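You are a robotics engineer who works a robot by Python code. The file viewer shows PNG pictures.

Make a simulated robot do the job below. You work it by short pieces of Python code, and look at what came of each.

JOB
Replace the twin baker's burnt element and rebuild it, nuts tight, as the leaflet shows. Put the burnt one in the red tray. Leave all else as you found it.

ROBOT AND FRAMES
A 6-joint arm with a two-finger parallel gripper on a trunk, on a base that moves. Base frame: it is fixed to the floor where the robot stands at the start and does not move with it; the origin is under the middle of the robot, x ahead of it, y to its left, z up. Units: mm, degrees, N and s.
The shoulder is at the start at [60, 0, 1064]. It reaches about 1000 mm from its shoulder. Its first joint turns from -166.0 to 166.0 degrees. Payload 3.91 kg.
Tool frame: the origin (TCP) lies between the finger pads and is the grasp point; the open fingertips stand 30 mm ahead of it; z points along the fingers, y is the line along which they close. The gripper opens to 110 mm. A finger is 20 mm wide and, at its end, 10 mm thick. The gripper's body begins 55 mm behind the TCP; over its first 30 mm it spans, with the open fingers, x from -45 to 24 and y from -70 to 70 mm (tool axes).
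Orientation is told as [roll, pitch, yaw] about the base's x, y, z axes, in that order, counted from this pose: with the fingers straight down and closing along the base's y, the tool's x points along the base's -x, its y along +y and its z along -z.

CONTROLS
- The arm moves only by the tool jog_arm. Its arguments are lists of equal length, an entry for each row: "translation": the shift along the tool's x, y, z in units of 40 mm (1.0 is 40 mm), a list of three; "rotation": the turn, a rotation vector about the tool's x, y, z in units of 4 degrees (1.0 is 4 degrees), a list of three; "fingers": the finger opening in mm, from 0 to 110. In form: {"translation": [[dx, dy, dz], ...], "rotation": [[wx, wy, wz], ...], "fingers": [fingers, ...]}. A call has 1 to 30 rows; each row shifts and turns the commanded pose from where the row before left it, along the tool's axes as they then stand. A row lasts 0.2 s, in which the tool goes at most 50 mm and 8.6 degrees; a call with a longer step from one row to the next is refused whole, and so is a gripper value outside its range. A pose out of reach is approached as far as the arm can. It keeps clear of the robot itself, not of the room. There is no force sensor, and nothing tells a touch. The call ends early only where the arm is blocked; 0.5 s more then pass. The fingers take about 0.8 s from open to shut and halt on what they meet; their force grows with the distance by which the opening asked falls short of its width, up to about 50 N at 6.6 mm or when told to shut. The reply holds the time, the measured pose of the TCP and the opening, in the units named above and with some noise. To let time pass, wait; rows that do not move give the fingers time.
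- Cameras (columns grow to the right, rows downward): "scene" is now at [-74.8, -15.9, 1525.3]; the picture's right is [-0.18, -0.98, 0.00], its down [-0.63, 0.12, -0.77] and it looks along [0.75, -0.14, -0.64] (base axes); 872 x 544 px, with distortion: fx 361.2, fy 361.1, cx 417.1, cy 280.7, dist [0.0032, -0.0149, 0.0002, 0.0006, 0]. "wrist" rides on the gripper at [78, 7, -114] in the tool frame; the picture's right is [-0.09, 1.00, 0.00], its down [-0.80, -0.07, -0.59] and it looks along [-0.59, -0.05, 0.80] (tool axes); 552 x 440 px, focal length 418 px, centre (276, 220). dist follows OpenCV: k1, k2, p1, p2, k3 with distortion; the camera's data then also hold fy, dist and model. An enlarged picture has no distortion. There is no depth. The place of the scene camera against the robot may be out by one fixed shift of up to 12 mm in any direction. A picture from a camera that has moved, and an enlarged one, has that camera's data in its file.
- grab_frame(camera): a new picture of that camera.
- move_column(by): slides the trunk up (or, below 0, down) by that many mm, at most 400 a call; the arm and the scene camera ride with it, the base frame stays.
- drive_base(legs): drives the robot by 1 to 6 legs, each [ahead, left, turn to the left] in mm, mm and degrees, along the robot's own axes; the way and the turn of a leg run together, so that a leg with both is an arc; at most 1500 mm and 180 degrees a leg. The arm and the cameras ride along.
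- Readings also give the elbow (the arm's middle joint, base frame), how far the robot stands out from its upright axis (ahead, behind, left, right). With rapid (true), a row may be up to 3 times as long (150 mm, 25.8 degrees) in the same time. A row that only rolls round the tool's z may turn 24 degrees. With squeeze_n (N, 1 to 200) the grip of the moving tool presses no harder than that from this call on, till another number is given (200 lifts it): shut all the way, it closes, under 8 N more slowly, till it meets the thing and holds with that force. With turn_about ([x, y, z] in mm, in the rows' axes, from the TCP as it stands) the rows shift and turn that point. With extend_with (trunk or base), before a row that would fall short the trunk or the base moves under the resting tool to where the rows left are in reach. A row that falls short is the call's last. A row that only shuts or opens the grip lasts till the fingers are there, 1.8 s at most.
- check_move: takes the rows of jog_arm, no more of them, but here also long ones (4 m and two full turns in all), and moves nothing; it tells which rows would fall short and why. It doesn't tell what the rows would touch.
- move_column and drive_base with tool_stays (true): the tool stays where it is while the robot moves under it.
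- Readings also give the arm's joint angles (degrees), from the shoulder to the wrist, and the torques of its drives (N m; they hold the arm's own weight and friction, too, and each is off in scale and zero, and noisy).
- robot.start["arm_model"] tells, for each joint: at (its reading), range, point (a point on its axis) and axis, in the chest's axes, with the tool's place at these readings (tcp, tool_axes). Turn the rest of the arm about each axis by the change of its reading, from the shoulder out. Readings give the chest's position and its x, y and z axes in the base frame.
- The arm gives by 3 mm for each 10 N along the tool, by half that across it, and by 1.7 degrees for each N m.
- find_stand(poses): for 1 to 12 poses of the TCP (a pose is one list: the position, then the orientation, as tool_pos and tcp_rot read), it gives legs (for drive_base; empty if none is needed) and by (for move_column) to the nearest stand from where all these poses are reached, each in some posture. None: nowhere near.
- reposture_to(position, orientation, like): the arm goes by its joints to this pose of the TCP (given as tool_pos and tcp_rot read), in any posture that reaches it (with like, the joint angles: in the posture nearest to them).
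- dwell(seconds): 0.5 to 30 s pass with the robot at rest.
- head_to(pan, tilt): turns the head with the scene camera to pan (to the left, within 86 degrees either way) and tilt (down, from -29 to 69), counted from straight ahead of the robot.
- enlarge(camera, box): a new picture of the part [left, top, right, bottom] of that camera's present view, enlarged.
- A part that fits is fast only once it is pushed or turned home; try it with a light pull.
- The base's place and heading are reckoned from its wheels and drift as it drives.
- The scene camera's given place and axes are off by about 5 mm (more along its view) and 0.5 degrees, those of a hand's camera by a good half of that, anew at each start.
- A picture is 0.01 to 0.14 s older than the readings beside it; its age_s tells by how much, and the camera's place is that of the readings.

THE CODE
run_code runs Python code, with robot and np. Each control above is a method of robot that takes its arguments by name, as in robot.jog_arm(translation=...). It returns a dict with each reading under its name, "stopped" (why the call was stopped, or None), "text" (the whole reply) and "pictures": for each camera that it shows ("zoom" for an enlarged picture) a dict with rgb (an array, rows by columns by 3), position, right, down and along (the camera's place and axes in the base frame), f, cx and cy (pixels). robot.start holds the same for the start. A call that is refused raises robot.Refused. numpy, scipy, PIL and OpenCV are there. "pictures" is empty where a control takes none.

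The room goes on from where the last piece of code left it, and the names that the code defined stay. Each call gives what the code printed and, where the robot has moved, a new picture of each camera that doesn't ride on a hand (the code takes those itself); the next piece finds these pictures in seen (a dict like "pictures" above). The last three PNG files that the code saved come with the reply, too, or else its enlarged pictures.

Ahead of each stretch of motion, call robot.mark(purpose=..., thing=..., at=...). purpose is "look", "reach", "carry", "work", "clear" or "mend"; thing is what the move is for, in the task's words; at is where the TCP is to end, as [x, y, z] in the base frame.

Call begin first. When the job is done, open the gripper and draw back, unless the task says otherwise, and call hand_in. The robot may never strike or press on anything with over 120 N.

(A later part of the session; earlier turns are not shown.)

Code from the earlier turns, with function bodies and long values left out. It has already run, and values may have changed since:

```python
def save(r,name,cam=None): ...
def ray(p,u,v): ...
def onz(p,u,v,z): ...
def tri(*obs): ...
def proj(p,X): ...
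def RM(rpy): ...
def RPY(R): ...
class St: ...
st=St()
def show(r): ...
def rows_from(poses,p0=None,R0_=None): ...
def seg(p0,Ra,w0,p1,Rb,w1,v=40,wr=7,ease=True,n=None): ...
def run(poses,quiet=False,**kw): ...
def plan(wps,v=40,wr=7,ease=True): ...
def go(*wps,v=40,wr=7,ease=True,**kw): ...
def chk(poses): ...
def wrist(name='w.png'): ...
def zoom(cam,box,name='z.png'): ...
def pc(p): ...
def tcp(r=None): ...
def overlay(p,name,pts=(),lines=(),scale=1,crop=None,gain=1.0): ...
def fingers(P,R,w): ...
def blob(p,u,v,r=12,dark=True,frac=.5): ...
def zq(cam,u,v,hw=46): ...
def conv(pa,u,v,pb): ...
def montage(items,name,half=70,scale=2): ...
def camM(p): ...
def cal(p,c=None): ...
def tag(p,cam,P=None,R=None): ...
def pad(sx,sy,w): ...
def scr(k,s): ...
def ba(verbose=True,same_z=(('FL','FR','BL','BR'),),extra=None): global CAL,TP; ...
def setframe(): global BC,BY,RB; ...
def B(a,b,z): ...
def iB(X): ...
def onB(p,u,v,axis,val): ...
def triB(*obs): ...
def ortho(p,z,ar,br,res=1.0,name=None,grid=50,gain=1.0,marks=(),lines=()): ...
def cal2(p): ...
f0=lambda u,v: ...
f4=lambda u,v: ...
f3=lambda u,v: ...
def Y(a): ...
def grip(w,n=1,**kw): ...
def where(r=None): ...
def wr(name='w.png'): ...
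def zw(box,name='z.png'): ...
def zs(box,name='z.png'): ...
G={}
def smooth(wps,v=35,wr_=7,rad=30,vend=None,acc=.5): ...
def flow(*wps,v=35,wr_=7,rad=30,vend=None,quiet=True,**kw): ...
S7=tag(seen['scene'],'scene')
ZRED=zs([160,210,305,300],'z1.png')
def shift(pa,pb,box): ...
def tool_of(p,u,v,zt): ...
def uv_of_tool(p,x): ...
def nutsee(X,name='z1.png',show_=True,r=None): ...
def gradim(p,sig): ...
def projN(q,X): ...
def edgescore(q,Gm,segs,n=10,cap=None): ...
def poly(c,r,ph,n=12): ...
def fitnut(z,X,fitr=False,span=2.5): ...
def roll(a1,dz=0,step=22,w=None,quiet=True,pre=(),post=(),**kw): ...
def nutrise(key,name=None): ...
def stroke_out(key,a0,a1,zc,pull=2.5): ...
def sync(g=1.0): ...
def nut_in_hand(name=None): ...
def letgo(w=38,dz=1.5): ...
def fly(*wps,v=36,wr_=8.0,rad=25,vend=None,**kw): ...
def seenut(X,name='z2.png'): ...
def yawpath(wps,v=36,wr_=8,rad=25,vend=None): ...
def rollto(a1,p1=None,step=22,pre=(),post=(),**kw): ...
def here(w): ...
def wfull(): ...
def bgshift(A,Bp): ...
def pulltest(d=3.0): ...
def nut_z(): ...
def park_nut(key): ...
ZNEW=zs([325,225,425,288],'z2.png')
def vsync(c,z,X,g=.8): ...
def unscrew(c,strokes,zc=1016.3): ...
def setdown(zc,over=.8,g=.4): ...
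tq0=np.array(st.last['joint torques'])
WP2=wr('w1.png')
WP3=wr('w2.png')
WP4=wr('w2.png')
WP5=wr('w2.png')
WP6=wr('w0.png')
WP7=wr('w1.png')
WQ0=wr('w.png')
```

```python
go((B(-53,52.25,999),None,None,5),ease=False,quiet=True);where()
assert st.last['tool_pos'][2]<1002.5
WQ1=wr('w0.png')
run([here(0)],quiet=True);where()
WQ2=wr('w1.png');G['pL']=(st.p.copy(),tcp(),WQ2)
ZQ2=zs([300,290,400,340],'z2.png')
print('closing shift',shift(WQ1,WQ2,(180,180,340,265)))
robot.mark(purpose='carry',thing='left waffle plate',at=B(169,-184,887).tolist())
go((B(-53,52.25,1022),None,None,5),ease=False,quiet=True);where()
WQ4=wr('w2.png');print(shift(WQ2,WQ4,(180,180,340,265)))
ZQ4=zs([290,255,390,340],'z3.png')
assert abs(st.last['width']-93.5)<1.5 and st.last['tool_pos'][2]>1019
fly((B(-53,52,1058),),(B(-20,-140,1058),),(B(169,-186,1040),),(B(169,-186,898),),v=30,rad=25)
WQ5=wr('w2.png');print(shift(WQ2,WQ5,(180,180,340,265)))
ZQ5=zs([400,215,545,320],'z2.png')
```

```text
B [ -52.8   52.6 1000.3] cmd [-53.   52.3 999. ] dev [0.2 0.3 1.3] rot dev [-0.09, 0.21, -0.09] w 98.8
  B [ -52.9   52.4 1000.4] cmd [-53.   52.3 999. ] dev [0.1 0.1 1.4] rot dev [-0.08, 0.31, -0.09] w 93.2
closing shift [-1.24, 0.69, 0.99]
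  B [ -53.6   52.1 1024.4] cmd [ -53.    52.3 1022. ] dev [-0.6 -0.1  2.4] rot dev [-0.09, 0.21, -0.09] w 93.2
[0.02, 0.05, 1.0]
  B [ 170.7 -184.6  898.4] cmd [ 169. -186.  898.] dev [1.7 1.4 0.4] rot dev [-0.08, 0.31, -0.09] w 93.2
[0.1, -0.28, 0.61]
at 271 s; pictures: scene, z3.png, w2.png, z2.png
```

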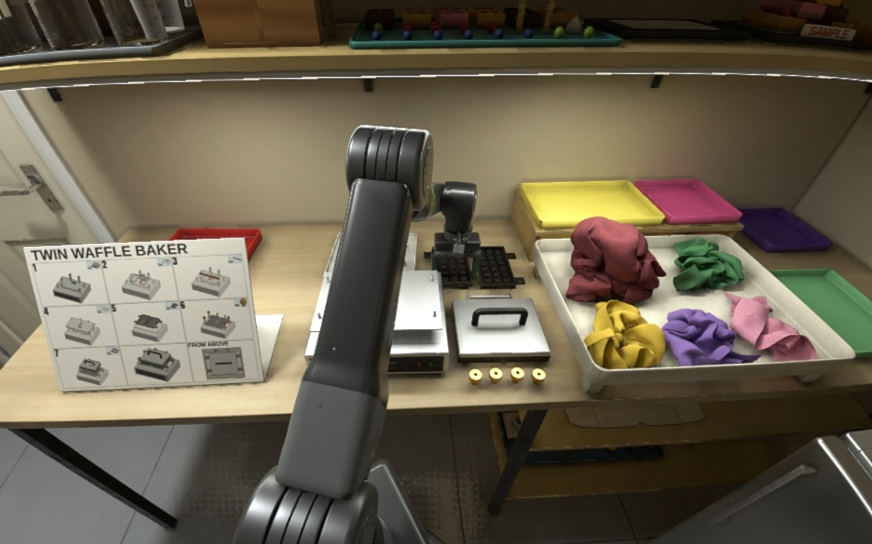

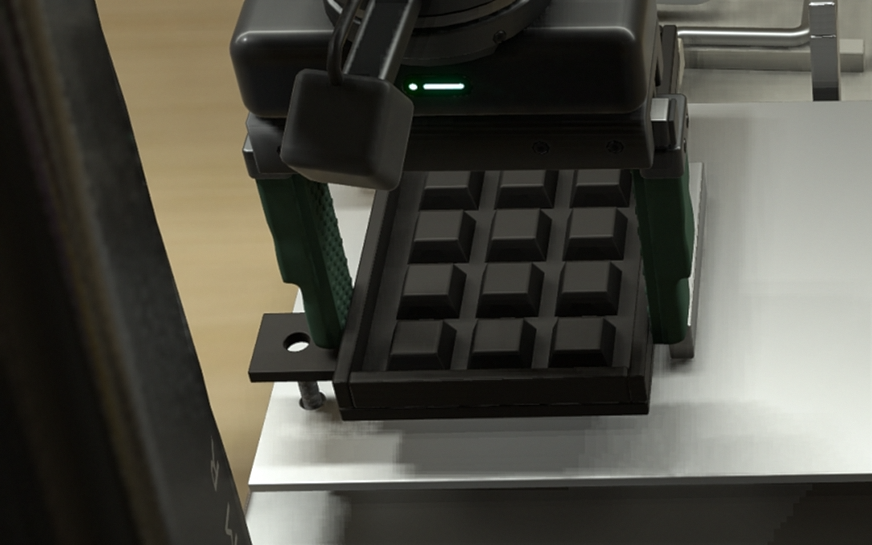

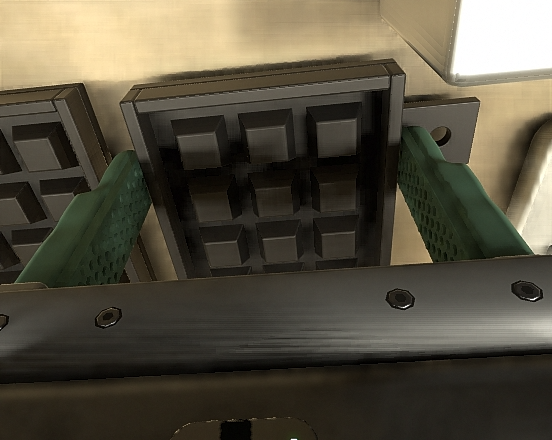

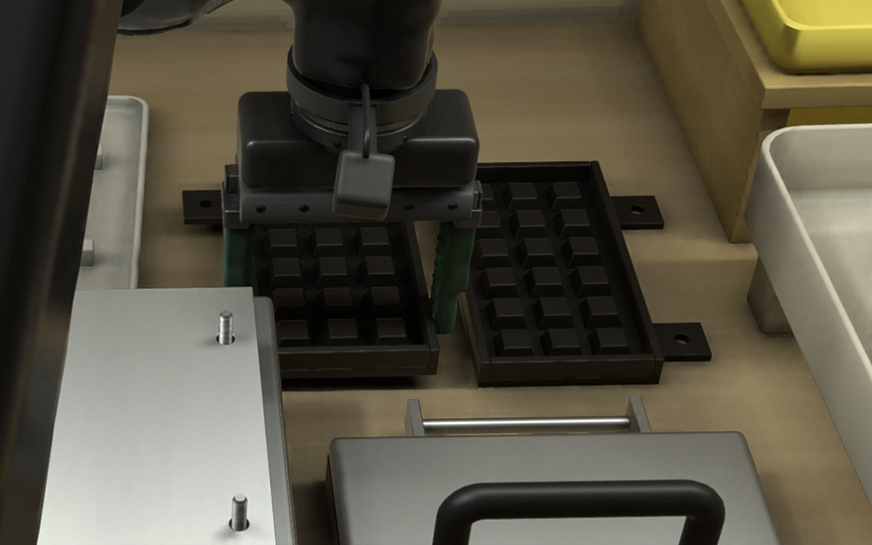

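```python
setdown(887.5,2.5,g=.3)
WQ6=wr('w0.png');G['pL_park']=(st.p.copy(),tcp(),WQ6)
robot.mark(purpose='clear',thing='left waffle plate',at=B(169,-186,950).tolist())
letgo(102,dz=0);where()
WQ7=wr('w1.png');print(shift(WQ6,WQ7,(180,180,340,265)))
robot.mark(purpose='reach',thing='shield plate',at=B(0,0,995).tolist())
st.p=st.p+[0,0,.7]
fly((st.p+[0,0,60],),(B(110,-150,1058),0,80),(B(0,0,1058),0,26),(B(0,0,1018),),v=36,rad=22)
WS0=wr('w.png')
ortho(WS0,978,(-70,50),(-100,100),res=.25,name='z2.png',grid=10,gain=.6)
ZS0=zs([300,255,455,350],'z3.png')
```

```text
B [ 169.6 -185.8  888.3] cmd [ 169.5 -185.6  885. ] dev [ 0.  -0.2  3.3] rot dev [-0.09, 0.11, -0.09] w 93.2
  target 887.5 dtq [ 0.4  5.1 -0.2  2.2  0.3  0.  -0.1]
  B [ 170.3 -185.   885.8] cmd [ 169.5 -185.6  885. ] dev [0.8 0.6 0.8] rot dev [-0.09, 0.11, -0.19] w 101.7
[-0.55, 3.98, 0.96]
  B [  -0.8   -1.7 1019.1] cmd [   0.    0. 1018.] dev [-0.8 -1.7  1.1] rot dev [0.3, -0.02, -0.09] w 26.0
at 277 s; pictures: scene, w.png, z2.png, z3.png
```

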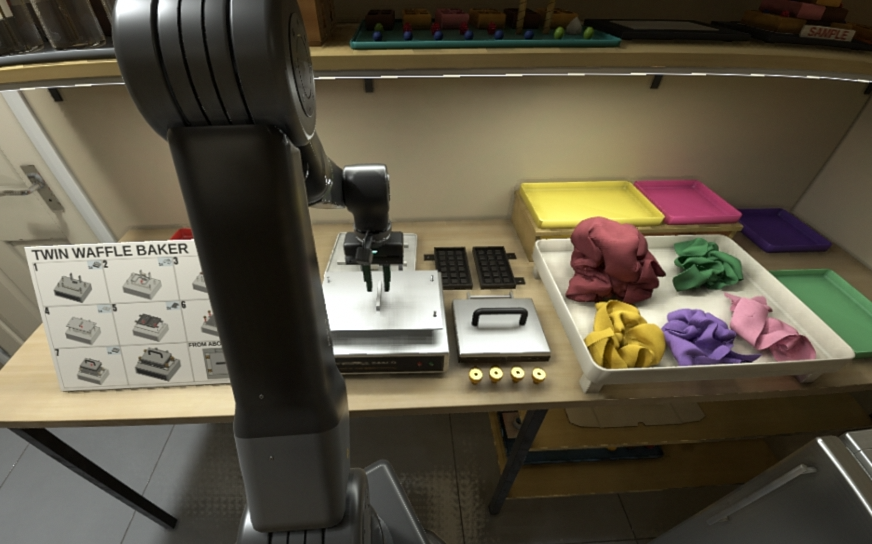

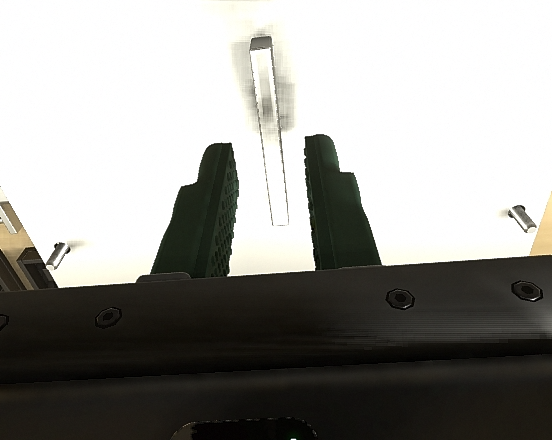

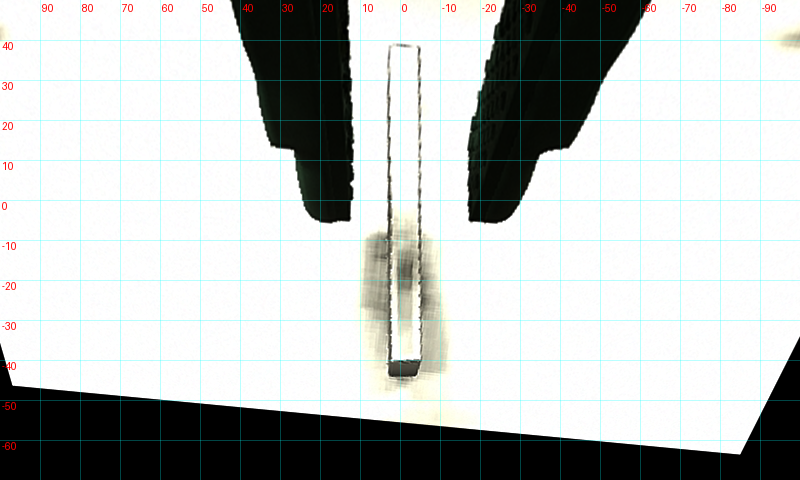

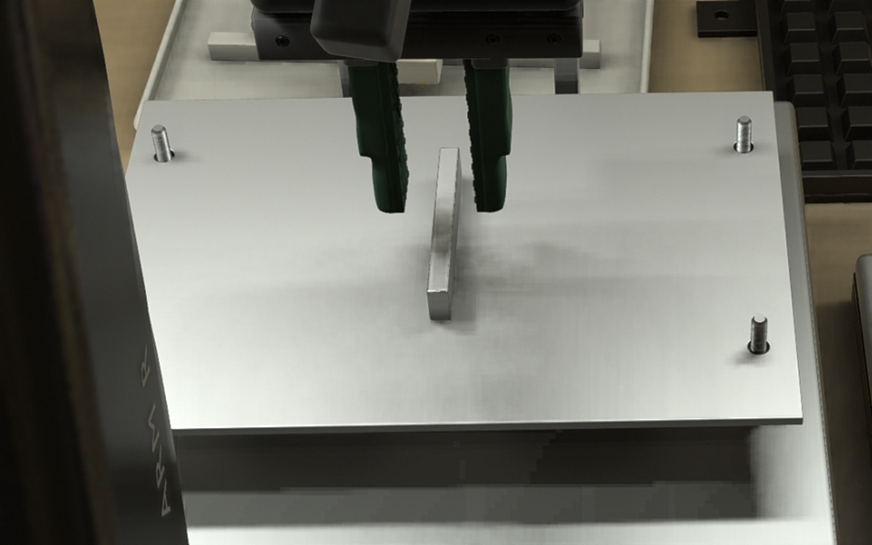

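```python
print('rib top',triB((ZS0,437.5,292),(WS0,261.5,49)),triB((ZS0,449,149),(WS0,280.5,225)))
print('studs',[onB(ZS0,u,v,'z',978) for u,v in ((158.5,128),(744,119.5),(759.5,319))],[onB(WS0,u,v,'z',978) for u,v in ((531,229),(49,266))])
go((B(0.2,0.5,993.6),None,22,6),ease=False,quiet=True);where()
WS1=wr('w0.png')
run([here(0)],quiet=True);where()
WS2=wr('w1.png');G['sh']=(st.p.copy(),tcp(),WS2)
ZS2_=zs([300,255,455,350],'z2.png')
robot.mark(purpose='carry',thing='shield plate',at=B(222,-244,904).tolist())
go((st.p+[0,0,24],None,None,4),ease=False,quiet=True);where()
WS3=wr('w2.png');ZS3_=zs([300,245,455,350],'z3.png')
```

```text
rib top (array([-40.2,  -0.7, 979.2]), [0.0, 0.0]) (array([ 36.1,  -0.6, 981.4]), [0.1, 0.1])
studs [array([ 55.3, 117.8, 978. ]), array([  54.8, -118.2,  978. ]), array([ -55.3, -118.5,  978. ])] [array([ 52.7, 116.4, 978. ]), array([  53. , -118.2,  978. ])]
  B [ -0.4   0.7 993.7] cmd [  0.2   0.5 993.6] dev [-0.6  0.2  0.1] rot dev [0.31, 0.18, -0.19] w 22.8
  B [ -0.1   1.2 993.8] cmd [  0.2   0.5 993.6] dev [-0.3  0.7  0.2] rot dev [-0.29, 0.22, -0.09] w 7.4
  B [  -1.4    0.9 1018.4] cmd [   0.2    0.5 1017.6] dev [-1.6  0.4  0.8] rot dev [-0.28, 0.32, -0.19] w 7.4
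at 281 s; pictures: scene, z2.png, w2.png, z3.png
```

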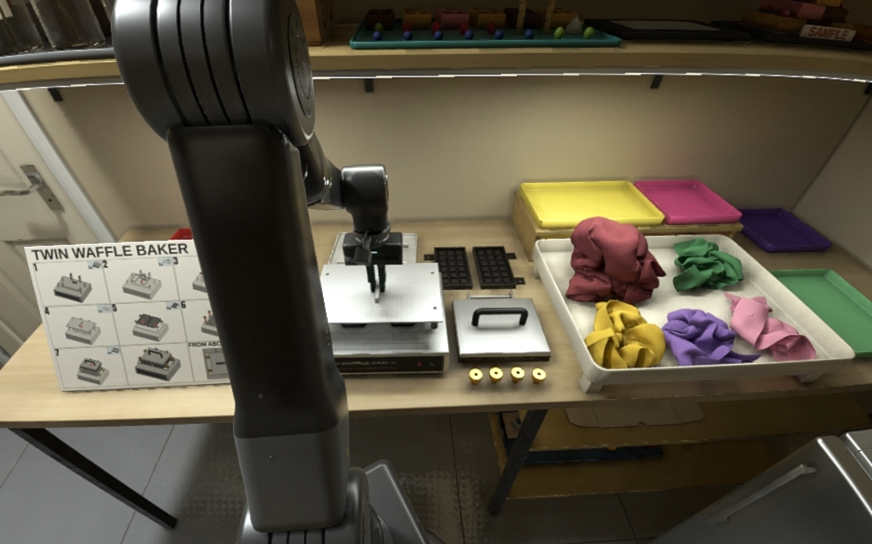

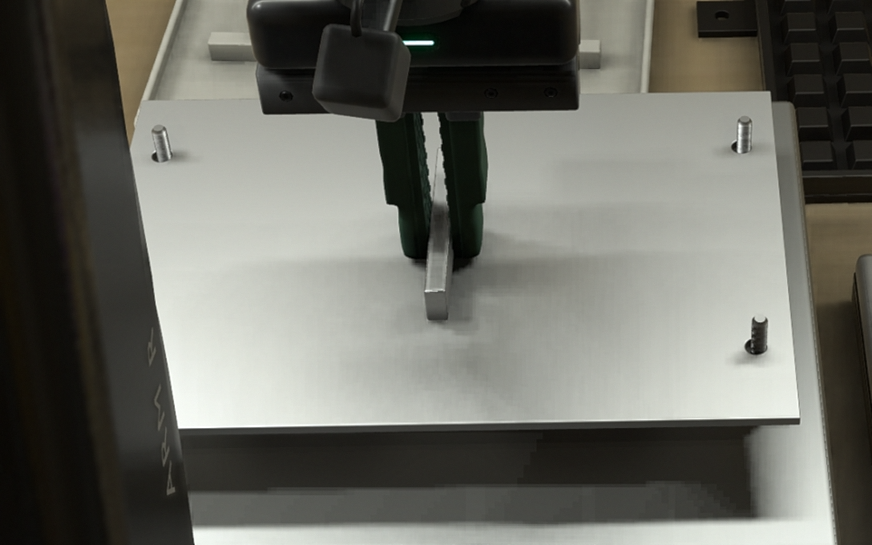

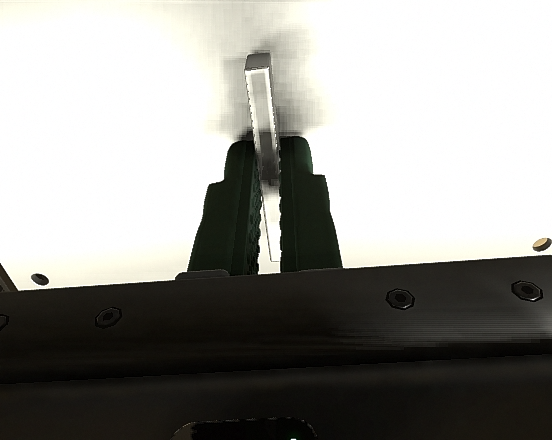

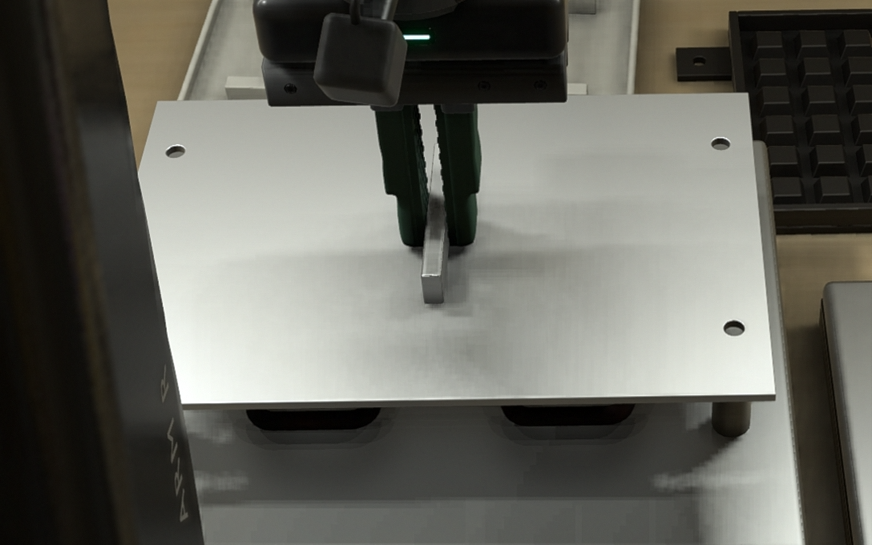

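```python
fly((B(0,0,1052),),(B(60,-170,1052),),(B(224,-244,1020),),(B(224,-244,915),),v=30,rad=25)
WS4=wr('w2.png')
ZS4_=zs([400,215,545,320],'z2.png')
setdown(903.7,2.5,g=.3)
WS5=wr('w0.png');G['sh_park']=(st.p.copy(),tcp(),WS5)
ZS5_=zs([400,215,545,320],'z3.png')
```

```text
B [ 223.2 -242.7  916. ] cmd [ 224. -244.  915.] dev [-0.8  1.3  1. ] rot dev [0.09, -0.11, -0.09] w 7.4
  B [ 223.  -243.1  904.9] cmd [ 223.8 -243.6  901.2] dev [-0.8  0.6  3.7] rot dev [-0.09, 0.11, 0.01] w 7.4
  target 903.7 dtq [ 0.8  6.4  0.1  1.8  0.4 -0.1  0. ]
at 287 s; pictures: scene, z2.png, w0.png, z3.png
```

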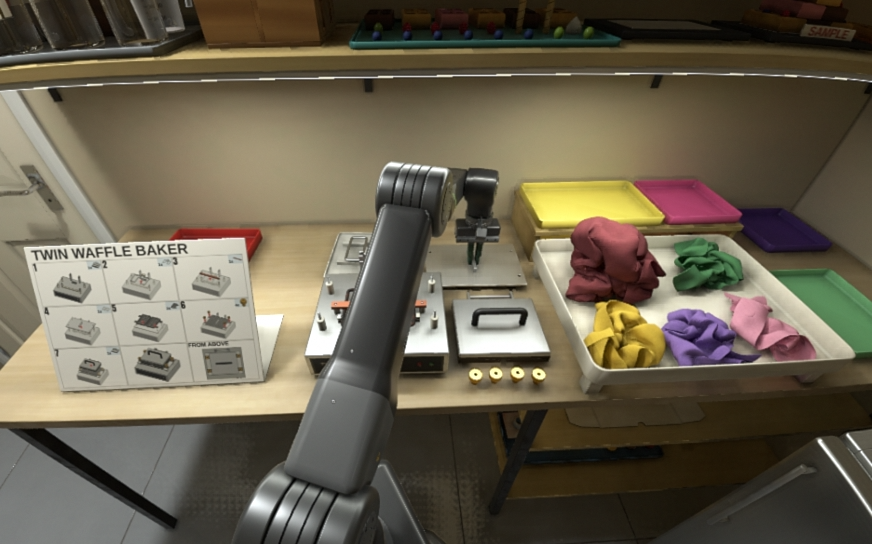

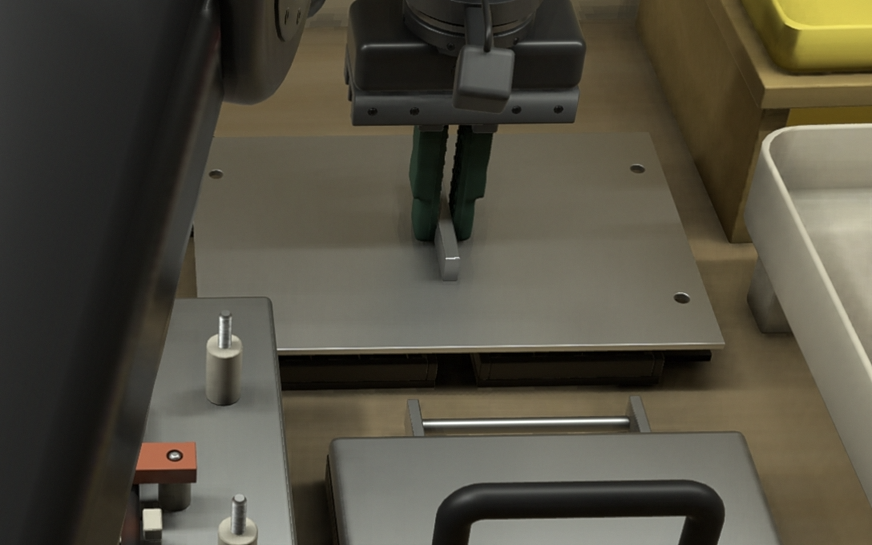

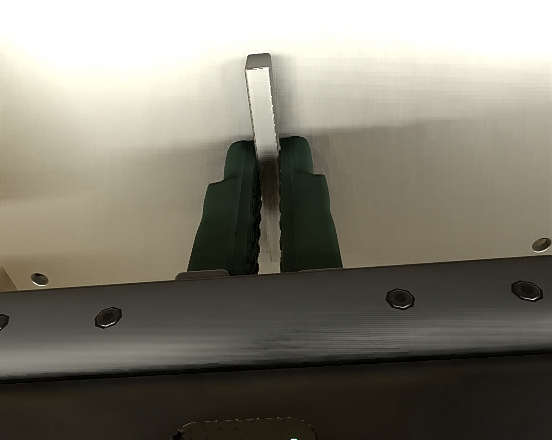

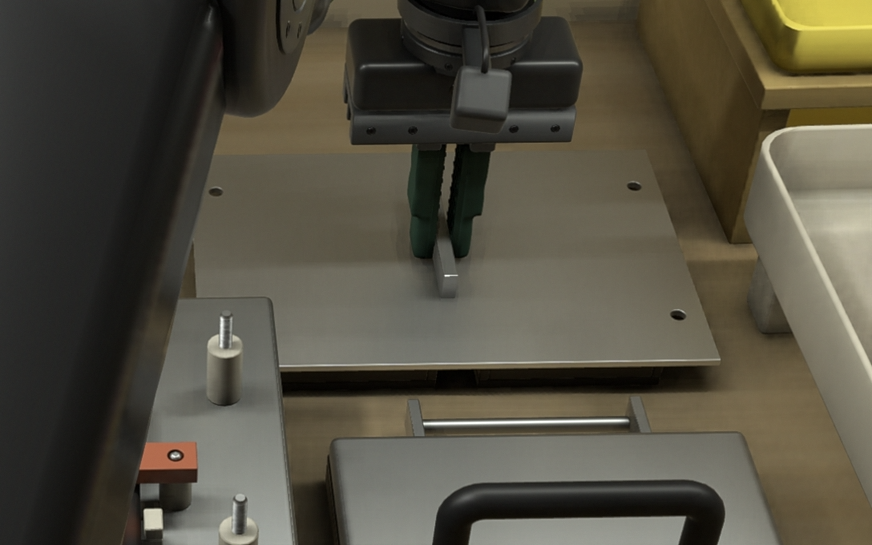

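```python
print('bar hole',[onB(ZS5_,175,455.5,'z',z) for z in (950,955,960)],'post',onB(ZS5_,224,405,'a',55-8),onB(ZS5_,225,342,'a',55))
robot.mark(purpose='clear',thing='shield plate',at=B(224,-244,960).tolist())
run([(st.p+[0,0,1.5],st.R.copy(),0)],quiet=True);letgo(24,dz=0);where()
WS6=wr('w1.png');print(shift(WS5,WS6,(225,40,300,110)))
robot.mark(purpose='reach',thing='red clamp bar',at=B(-15,0,975).tolist())
fly((st.p+[0,0,55],),(B(120,-160,1062),30,30),(B(-15,0,1062),85,34),(B(-15,0,1040),90),v=36,rad=22)
WB0=wr('w.png')
ZB0=zs([300,255,455,350],'z3.png')
```

```text
bar hole [array([ -4.4, -93.6, 950. ]), array([ -9.3, -93.4, 955. ]), array([-14.2, -93.3, 960. ])] post [  47.  -117.2  929.5] [  55.  -117.4  960.6]
  B [ 223.  -243.5  902.4] cmd [ 223.8 -243.6  902.7] dev [-0.8  0.2 -0.3] rot dev [-0.09, 0.21, 0.01] w 23.7
[1.35, 0.82, 0.96]
  B [ -16.3   -1.4 1040.7] cmd [ -15.   -0. 1040.] dev [-1.3 -1.4  0.7] rot dev [0.01, 0.1, -0.19] w 33.5
at 292 s; pictures: scene, w1.png, w.png, z3.png
```

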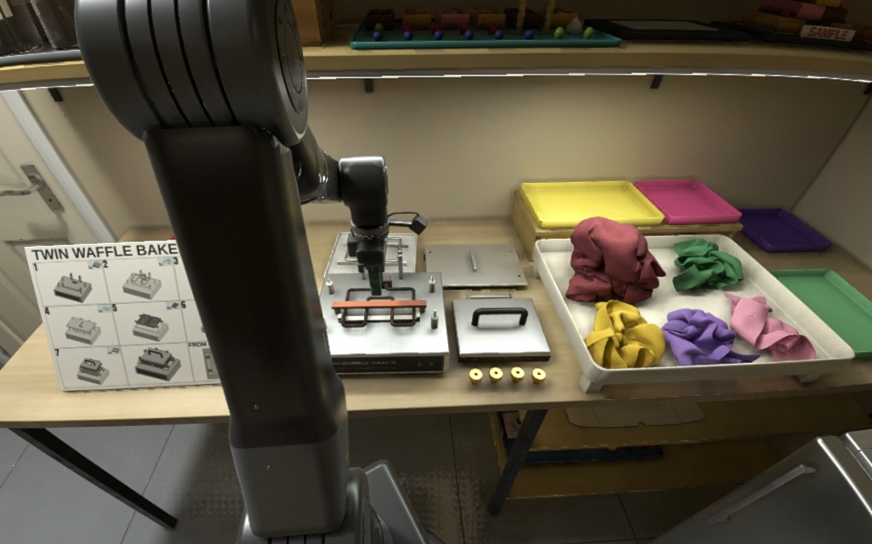

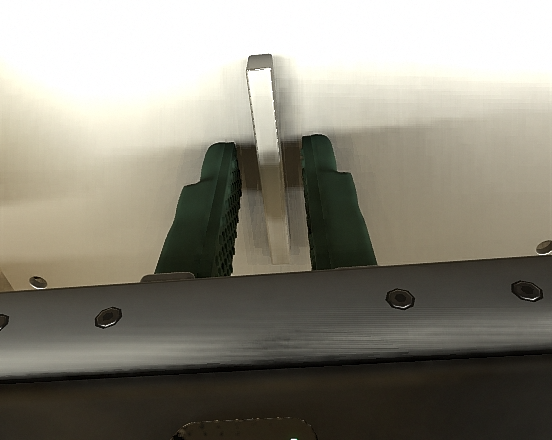

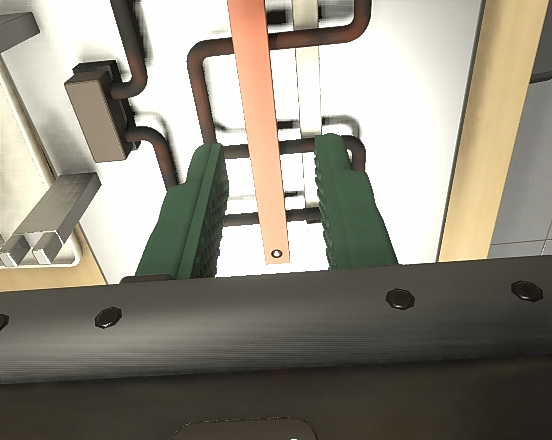

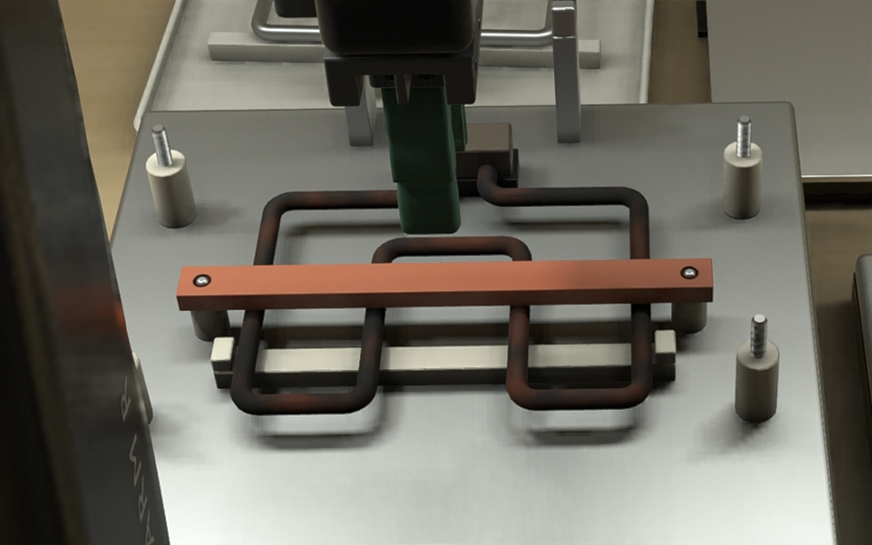

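```python
ZBk=zw([45,45,195,175],'z1.png')
ZBh=zw([230,200,322,273],'z2.png')
ZB1=zs([365,270,445,330],'z3.png')
```

```text
at 292 s; pictures: z1.png, z2.png, z3.png
```

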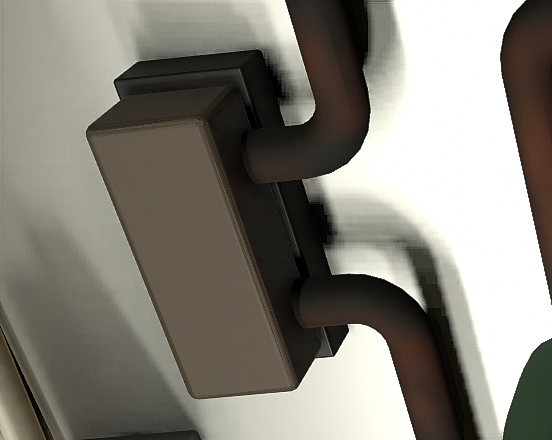

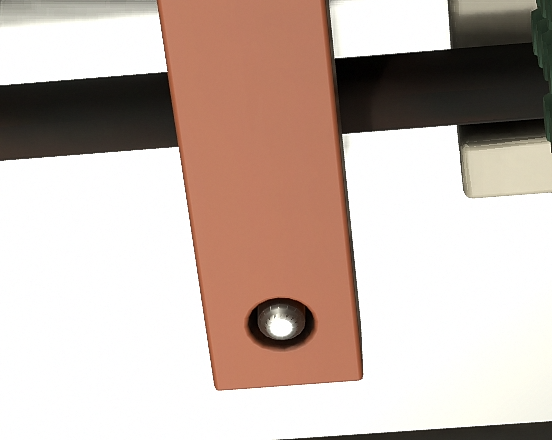

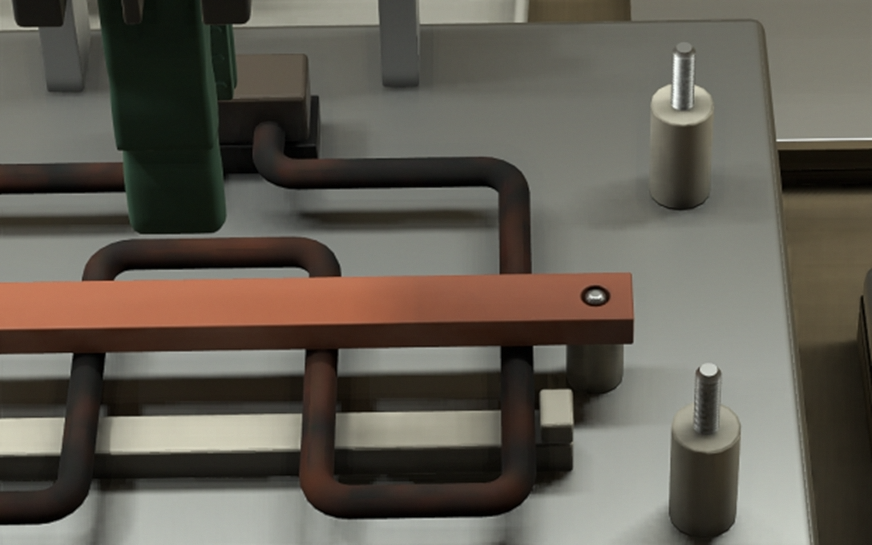

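```python
def retag(p,P,R=None):
    q=dict(p);q['P']=np.array(P,float)
    if R is not None:q['R']=R
    return q
for nm,P in (('reading',ZBk['P']),('cmd',st.p+[0,0,.7])):
    k,h=retag(ZBk,P),retag(ZBh,P);print(nm)
    print(' holeL',triB((ZB0,202,281),(h,281,323)))
    print(' bar L corners',triB((ZB0,180,267),(h,216,389)),triB((ZB0,177,294),(h,362,379)))
    print(' block FR top',triB((ZB1,310,98),(k,203,119)),'BR top',triB((ZB1,307,54),(k,86,129)),'FR bot',triB((ZB1,309,141),(k,235,86)))
    print(' socket BR top',triB((ZB1,318,96),(k,114,80)),'FR top',triB((ZB1,319,142),(k,243,67)),'FR bot',triB((ZB1,318,158),(k,262,50)))
    print(' block L',onB(k,194,398,'z',954),onB(k,297,390,'z',954),onB(k,203,119,'z',954),onB(k,86,129,'z',954))
print('holes',[onB(ZB0,u,v,'z',957) for u,v in ((202,281),(689.5,272))],onB(ZB1,595,296,'z',957))
print('bar front',onB(ZB1,633,319,'a',-18),onB(ZB1,633,343,'a',-18))
print('tubes',[onB(ZB1,u,v,'z',944) for u,v in ((400,172),(514,230),(210,253),(321,390),(410,499),(517,400),(82,390))])
print('rail',[onB(ZB1,u,v,'z',940) for u,v in ((400,412),(400,445))],[onB(ZB1,u,v,'z',946) for u,v in ((541,391),(572,389),(572,425))],onB(ZB1,572,469,'z',929))
```

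```text
reading
 holeL (array([-10.1,  93.8, 956.1]), [0.3, 0.3])
 bar L corners (array([ -2. , 103.4, 955.5]), [0.6, 0.6]) (array([-17.9, 101.9, 957. ]), [0.4, 0.4])
 block FR top (array([ 63.7, -23. , 955.4]), [0.2, 0.2]) BR top (array([ 81.4, -22.2, 954.4]), [0.5, 0.5]) FR bot (array([ 64.7, -22.3, 939.2]), [0.2, 0.2])
 socket BR top (array([ 82.9, -24.3, 938.3]), [0.6, 0.6]) FR top (array([ 61.7, -25.2, 941.5]), [0.4, 0.4]) FR bot (array([ 60.2, -25.5, 936.9]), [1.1, 1.1])
 block L [ 81.3  20.7 954. ] [ 64.5  20.9 954. ] [ 64.4 -22.4 954. ] [ 81.4 -22.6 954. ]
cmd
 holeL (array([ -9.1,  94.5, 955.9]), [0.5, 0.5])
 bar L corners (array([ -1.1, 104.1, 955.4]), [0.2, 0.2]) (array([-16.9, 102.6, 956.8]), [0.3, 0.3])
 block FR top (array([ 64.9, -22.2, 954.8]), [1.1, 1.1]) BR top (array([ 82.6, -21.4, 953.9]), [0.3, 0.3]) FR bot (array([ 66. , -21.4, 938.4]), [0.6, 0.6])
 socket BR top (array([ 84.3, -23.4, 937.5]), [0.2, 0.2]) FR top (array([ 63.1, -24.4, 940.6]), [0.4, 0.4]) FR bot (array([ 61.6, -24.6, 936. ]), [0.3, 0.3])
 block L [ 82.6  22.1 954. ] [ 65.8  22.3 954. ] [ 65.7 -20.9 954. ] [ 82.7 -21.2 954. ]
holes [array([-10.7,  93.7, 957. ]), array([-10.2, -94.4, 957. ])] [-10.7 -94.2 957. ]
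bar front [ -18.  -103.1  956.5] [ -18.  -103.2  948.2]
tubes [array([ 47.4, -46.2, 944. ]), array([ 25.6, -75. , 944. ]), array([ 19.2,   0.6, 944. ]), array([-27.7, -28.6, 944. ]), array([-62.3, -50.2, 944. ]), array([-32. , -75.2, 944. ]), array([-26.4,  28.4, 944. ])]
rail [array([-31.5, -47.3, 940. ]), array([-42. , -47.4, 940. ])] [array([-31.1, -80.9, 946. ]), array([-30.6, -88.3, 946. ]), array([-42., -88., 946.])] [-40.7 -88.  929. ]
at 292 s; pictures: none, as the robot has not moved
```

```python
fly((B(-9.6,0,1005),90,26),(B(-9.6,0,990),90,25),v=20)
WB1=wr('w.png')
ortho(WB1,956,(-50,30),(-60,80),res=.2,name='z2.png',grid=10,gain=.8)
ZB2=zs([325,270,445,330],'z3.png')
```

```text
B [-10.1  -0.3 990.8] cmd [ -9.6  -0.  990. ] dev [-0.5 -0.3  0.8] rot dev [0.11, 0.09, -0.19] w 25.2
at 294 s; pictures: scene, w.png, z2.png, z3.png
```

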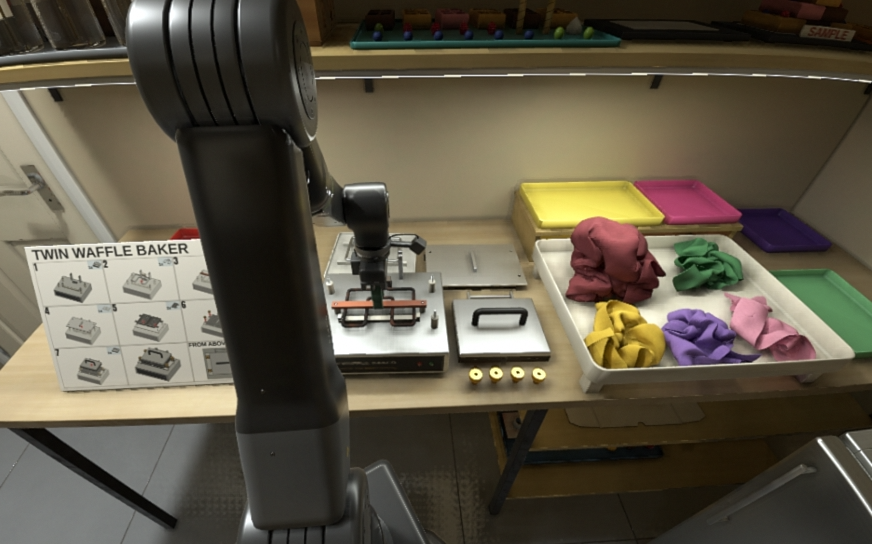

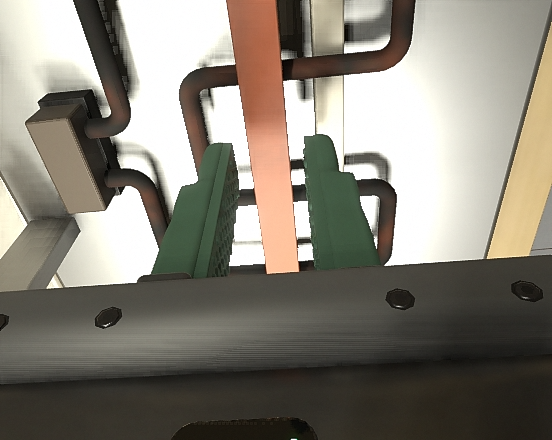

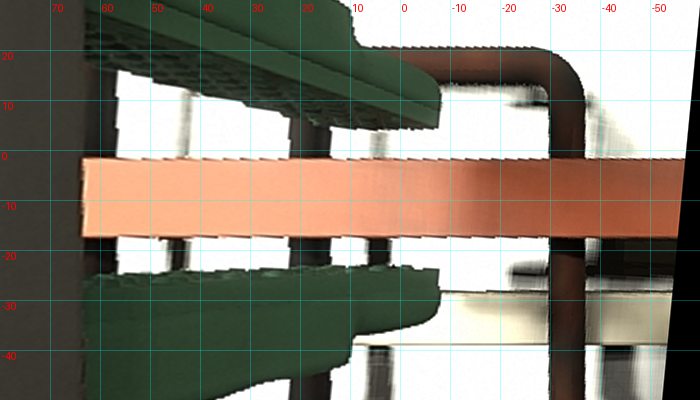

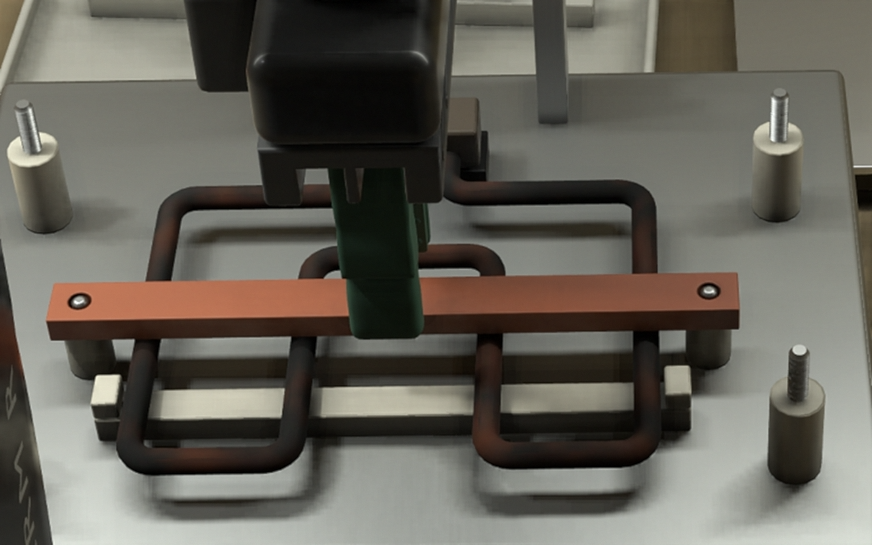

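```python
go((B(-9.3,0,978.5),None,25,5),ease=False,quiet=True);where()
WB2=wr('w0.png')
run([here(0)],quiet=True);where()
WB3=wr('w1.png');G['bar']=(st.p.copy(),tcp(),WB3)
ZB3=zs([325,270,445,330],'z2.png')
robot.mark(purpose='carry',thing='red clamp bar',at=B(-102,0,960).tolist())
go((st.p+[0,0,14],None,None,3.5),ease=False,quiet=True);where()
WB4=wr('w2.png');ZB4=zs([325,270,445,330],'z3.png')
```

```text
B [-10.7  -0.2 978.3] cmd [ -9.3   0.  978.5] dev [-1.4 -0.2 -0.2] rot dev [0.11, 0.19, -0.19] w 25.2
  B [-10.6  -0.5 978.7] cmd [ -9.3   0.  978.5] dev [-1.3 -0.5  0.2] rot dev [0.11, 0.19, -0.19] w 15.1
  B [-10.6  -0.5 993.9] cmd [ -9.3   0.  992.5] dev [-1.3 -0.5  1.4] rot dev [0.11, 0.19, -0.19] w 15.1
at 297 s; pictures: scene, z2.png, w2.png, z3.png
```

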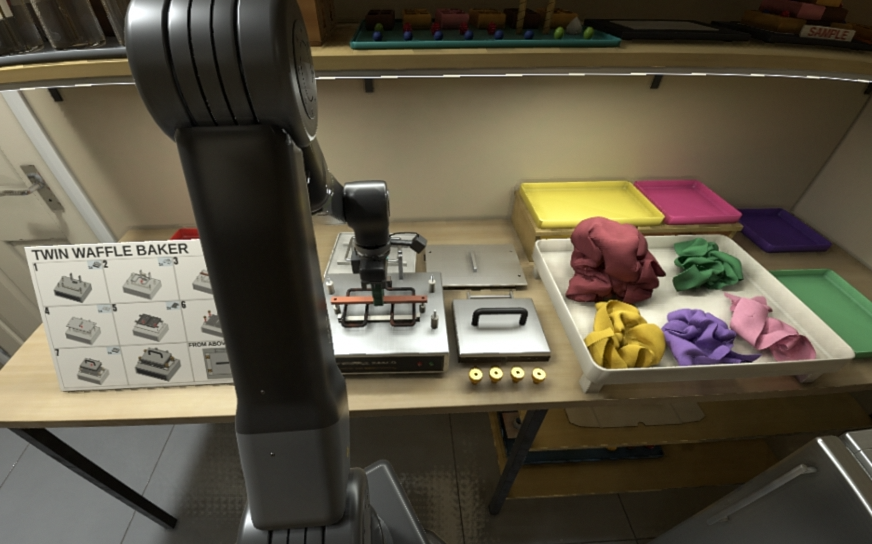

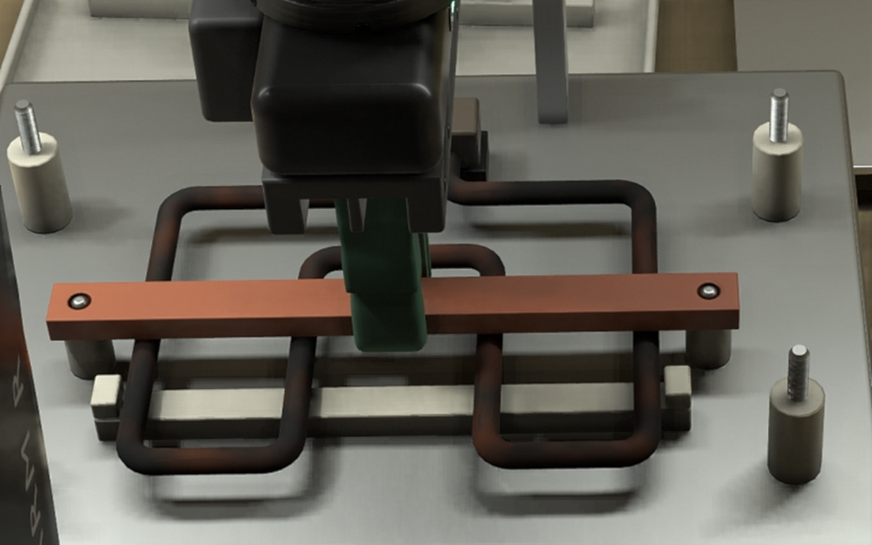

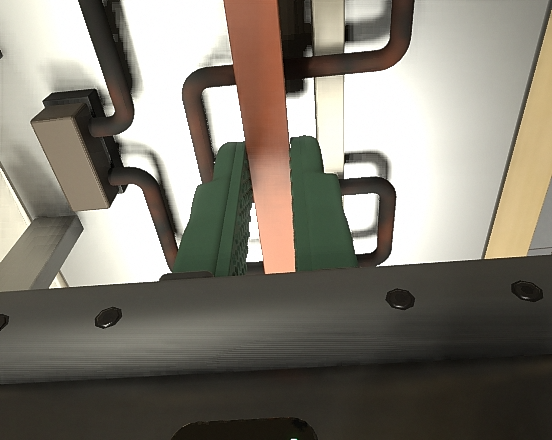

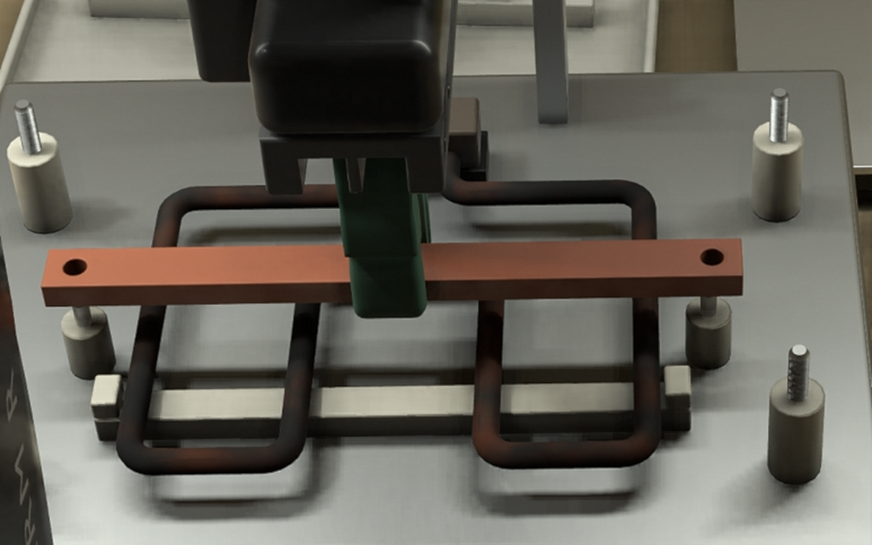

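```python
fly((B(-20,0,1008),),(B(-95,0,1008),),(B(-103,0,970),),v=24,rad=16)
setdown(959.3,2.0,g=.2)
WB5=wr('w1.png');G['bar_park']=(st.p.copy(),tcp(),WB5)
ZB5=zs([315,265,455,375],'z3.png')
```

```text
B [-105.2    0.7  969.4] cmd [-103.    0.  970.] dev [-2.2  0.7 -0.6] rot dev [0.11, 0.19, -0.19] w 15.1
  B [-104.2   -0.3  959.9] cmd [-103.4    0.1  957.3] dev [-0.7 -0.4  2.6] rot dev [0.01, 0.1, 0.01] w 15.1
  target 959.3 dtq [ 0.4  3.4  0.1  1.8  0.3 -0.2  0. ]
at 300 s; pictures: scene, w1.png, z3.png
```

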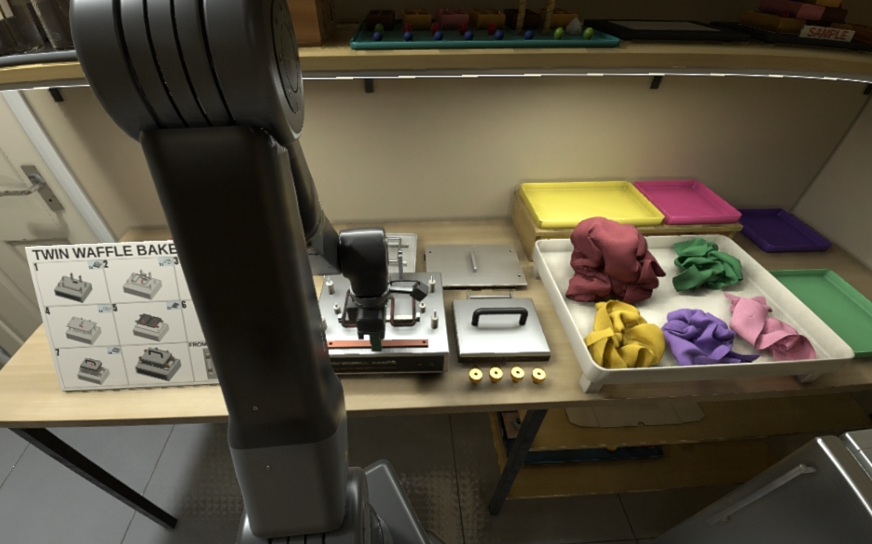

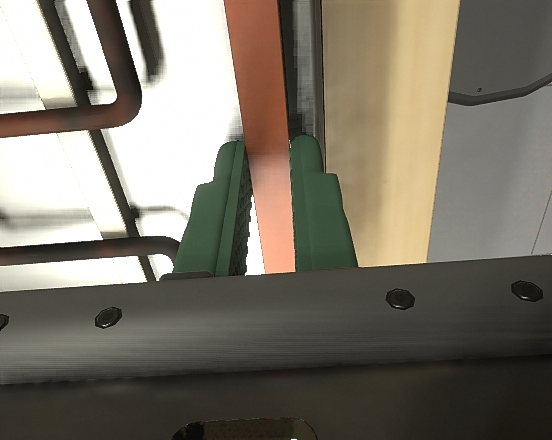

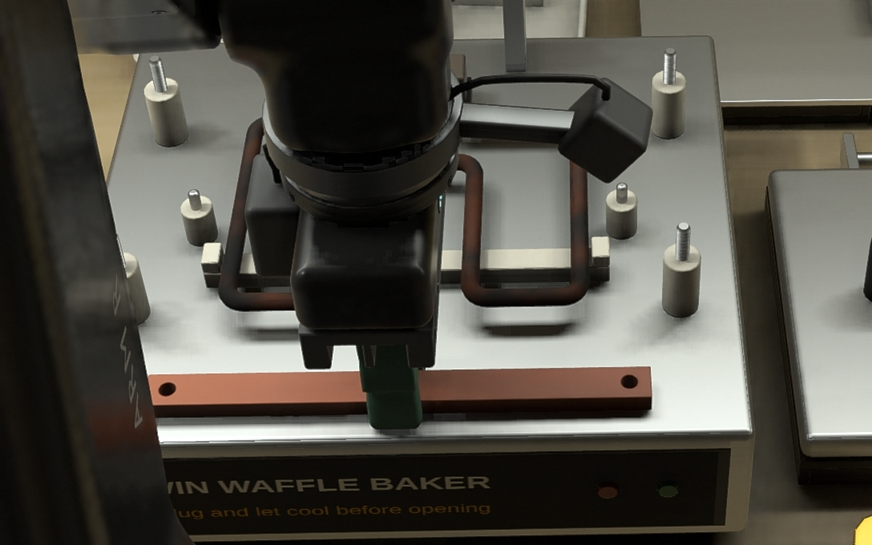

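```python
def onZ(p,u,v,z): return B(*onB(p,u,v,'z',z))
print('bottom',onZ(ZRED,617,177,850.4),onZ(ZRED,535,318,850.4))
for z in (880,885,890,895): print(z,onZ(ZRED,122,115,z),onZ(ZRED,600,117,z),onZ(ZRED,527,245,z),onZ(ZRED,53,187,z))
print('wall',onZ(ZRED,700,100,850.4),onZ(ZRED,50,112,850.4))
print('leaf top line on table',onZ(ZRED,511,170,885),onZ(ZRED,0,190,885))
S9=tag(seen['scene'],'scene')
print('leaflet stand',onZ(S7,284,315,851))
print('new el',[onB(ZNEW,u,v,'z',874) for u,v in ((300,105),(600,112),(185,290),(655,250),(420,250),(250,300),(550,308))])
print('new block',[onB(ZNEW,u,v,'z',885) for u,v in ((463,311),(466,346),(356,309))])
print(st.last['text'])
```

```text
bottom [1034.9  250.5  850.4] [916.8 262.6 850.4]
880 [1072.5  507.7  880. ] [1047.9  253.8  880. ] [937.1 262.5 880. ] [1008.1  516.3  880. ]
885 [1064.5  502.4  885. ] [1040.2  250.5  885. ] [930.2 259.1 885. ] [1000.7  510.9  885. ]
890 [1056.6  497.1  890. ] [1032.4  247.2  890. ] [923.3 255.7 890. ] [993.2 505.5 890. ]
895 [1048.6  491.8  895. ] [1024.6  243.9  895. ] [916.4 252.3 895. ] [985.8 500.2 895. ]
wall [1106.1  221.7  850.4] [1126.3  580.4  850.4]
leaf top line on table [995.3 284.1 885. ] [1000.4  536.5  885. ]
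leaflet stand [694.8 118.3 851. ]
new el [array([356.9,  89.8, 874. ]), array([349.9, -17.1, 874. ]), array([252.2, 117.2, 874. ]), array([269.8, -38. , 874. ]), array([271.8,  40.9, 874. ]), array([246.3,  95. , 874. ]), array([239.7,  -4.1, 874. ])]
new block [array([225.2,  22.7, 885. ]), array([207.4,  20.6, 885. ]), array([227.1,  57.3, 885. ])]
clock: 300.3
tool_pos: [517.4, -121.7, 959.9]
tcp_rot: [0.1, 0.0, 86.4]
width: 15.1
joint angles: [23.9, 27.0, 0.0, 112.0, 0.0, 41.1, -85.4]
joint torques: [0.42, -11.37, -0.27, -2.5, -0.19, -0.1, -0.04]
elbow: [317.5, -58.6, 1470.1]
joints allow a turn about the tool's z of: [250.0, -80.0]
trunk travel left (down, up): [-479.0, 61.0]
robot x, y, heading: [113.2, -91.3, 25.2]
stands out: [437.0, 280.0, 280.0, 293.0]
chest position: [112.5, -87.8, 1065.8]
chest axes: [[0.9069, 0.4213, -0.0003], [-0.4213, 0.9069, 0.0004], [0.0004, -0.0002, 1.0]]
head pan, tilt: [-30.1, 42.0]
at 300 s; pictures: none, as the robot has not moved
```

```python
robot.mark(purpose='clear',thing='red clamp bar',at=B(-103,0,1010).tolist())
run([(st.p+[0,0,1.3],st.R.copy(),0)],quiet=True);letgo(26,dz=0);where()
WB6=wr('w1.png')
robot.mark(purpose='reach',thing='burnt element',at=B(73.5,0,971).tolist())
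fly((st.p+[0,0,45],),(B(-40,0,1035),55,40),(B(73.5,0,1035),0,56),(B(73.5,0,1000),0),v=30,rad=18)
WE0=wr('w.png')
ortho(WE0,955,(30,110),(-60,60),res=.15,name='z2.png',grid=10,gain=1.2)
ZE0=zs([325,255,445,330],'z3.png')
```

```text
B [-103.6    0.9  958.9] cmd [-103.4    0.1  958.6] dev [-0.2  0.7  0.3] rot dev [0.01, 0.2, -0.19] w 25.7
  B [ 72.7  -1.4 999.8] cmd [  73.5   -0.  1000. ] dev [-0.8 -1.4 -0.2] rot dev [0.39, -0.12, 0.01] w 56.1
at 306 s; pictures: scene, w.png, z2.png, z3.png
```

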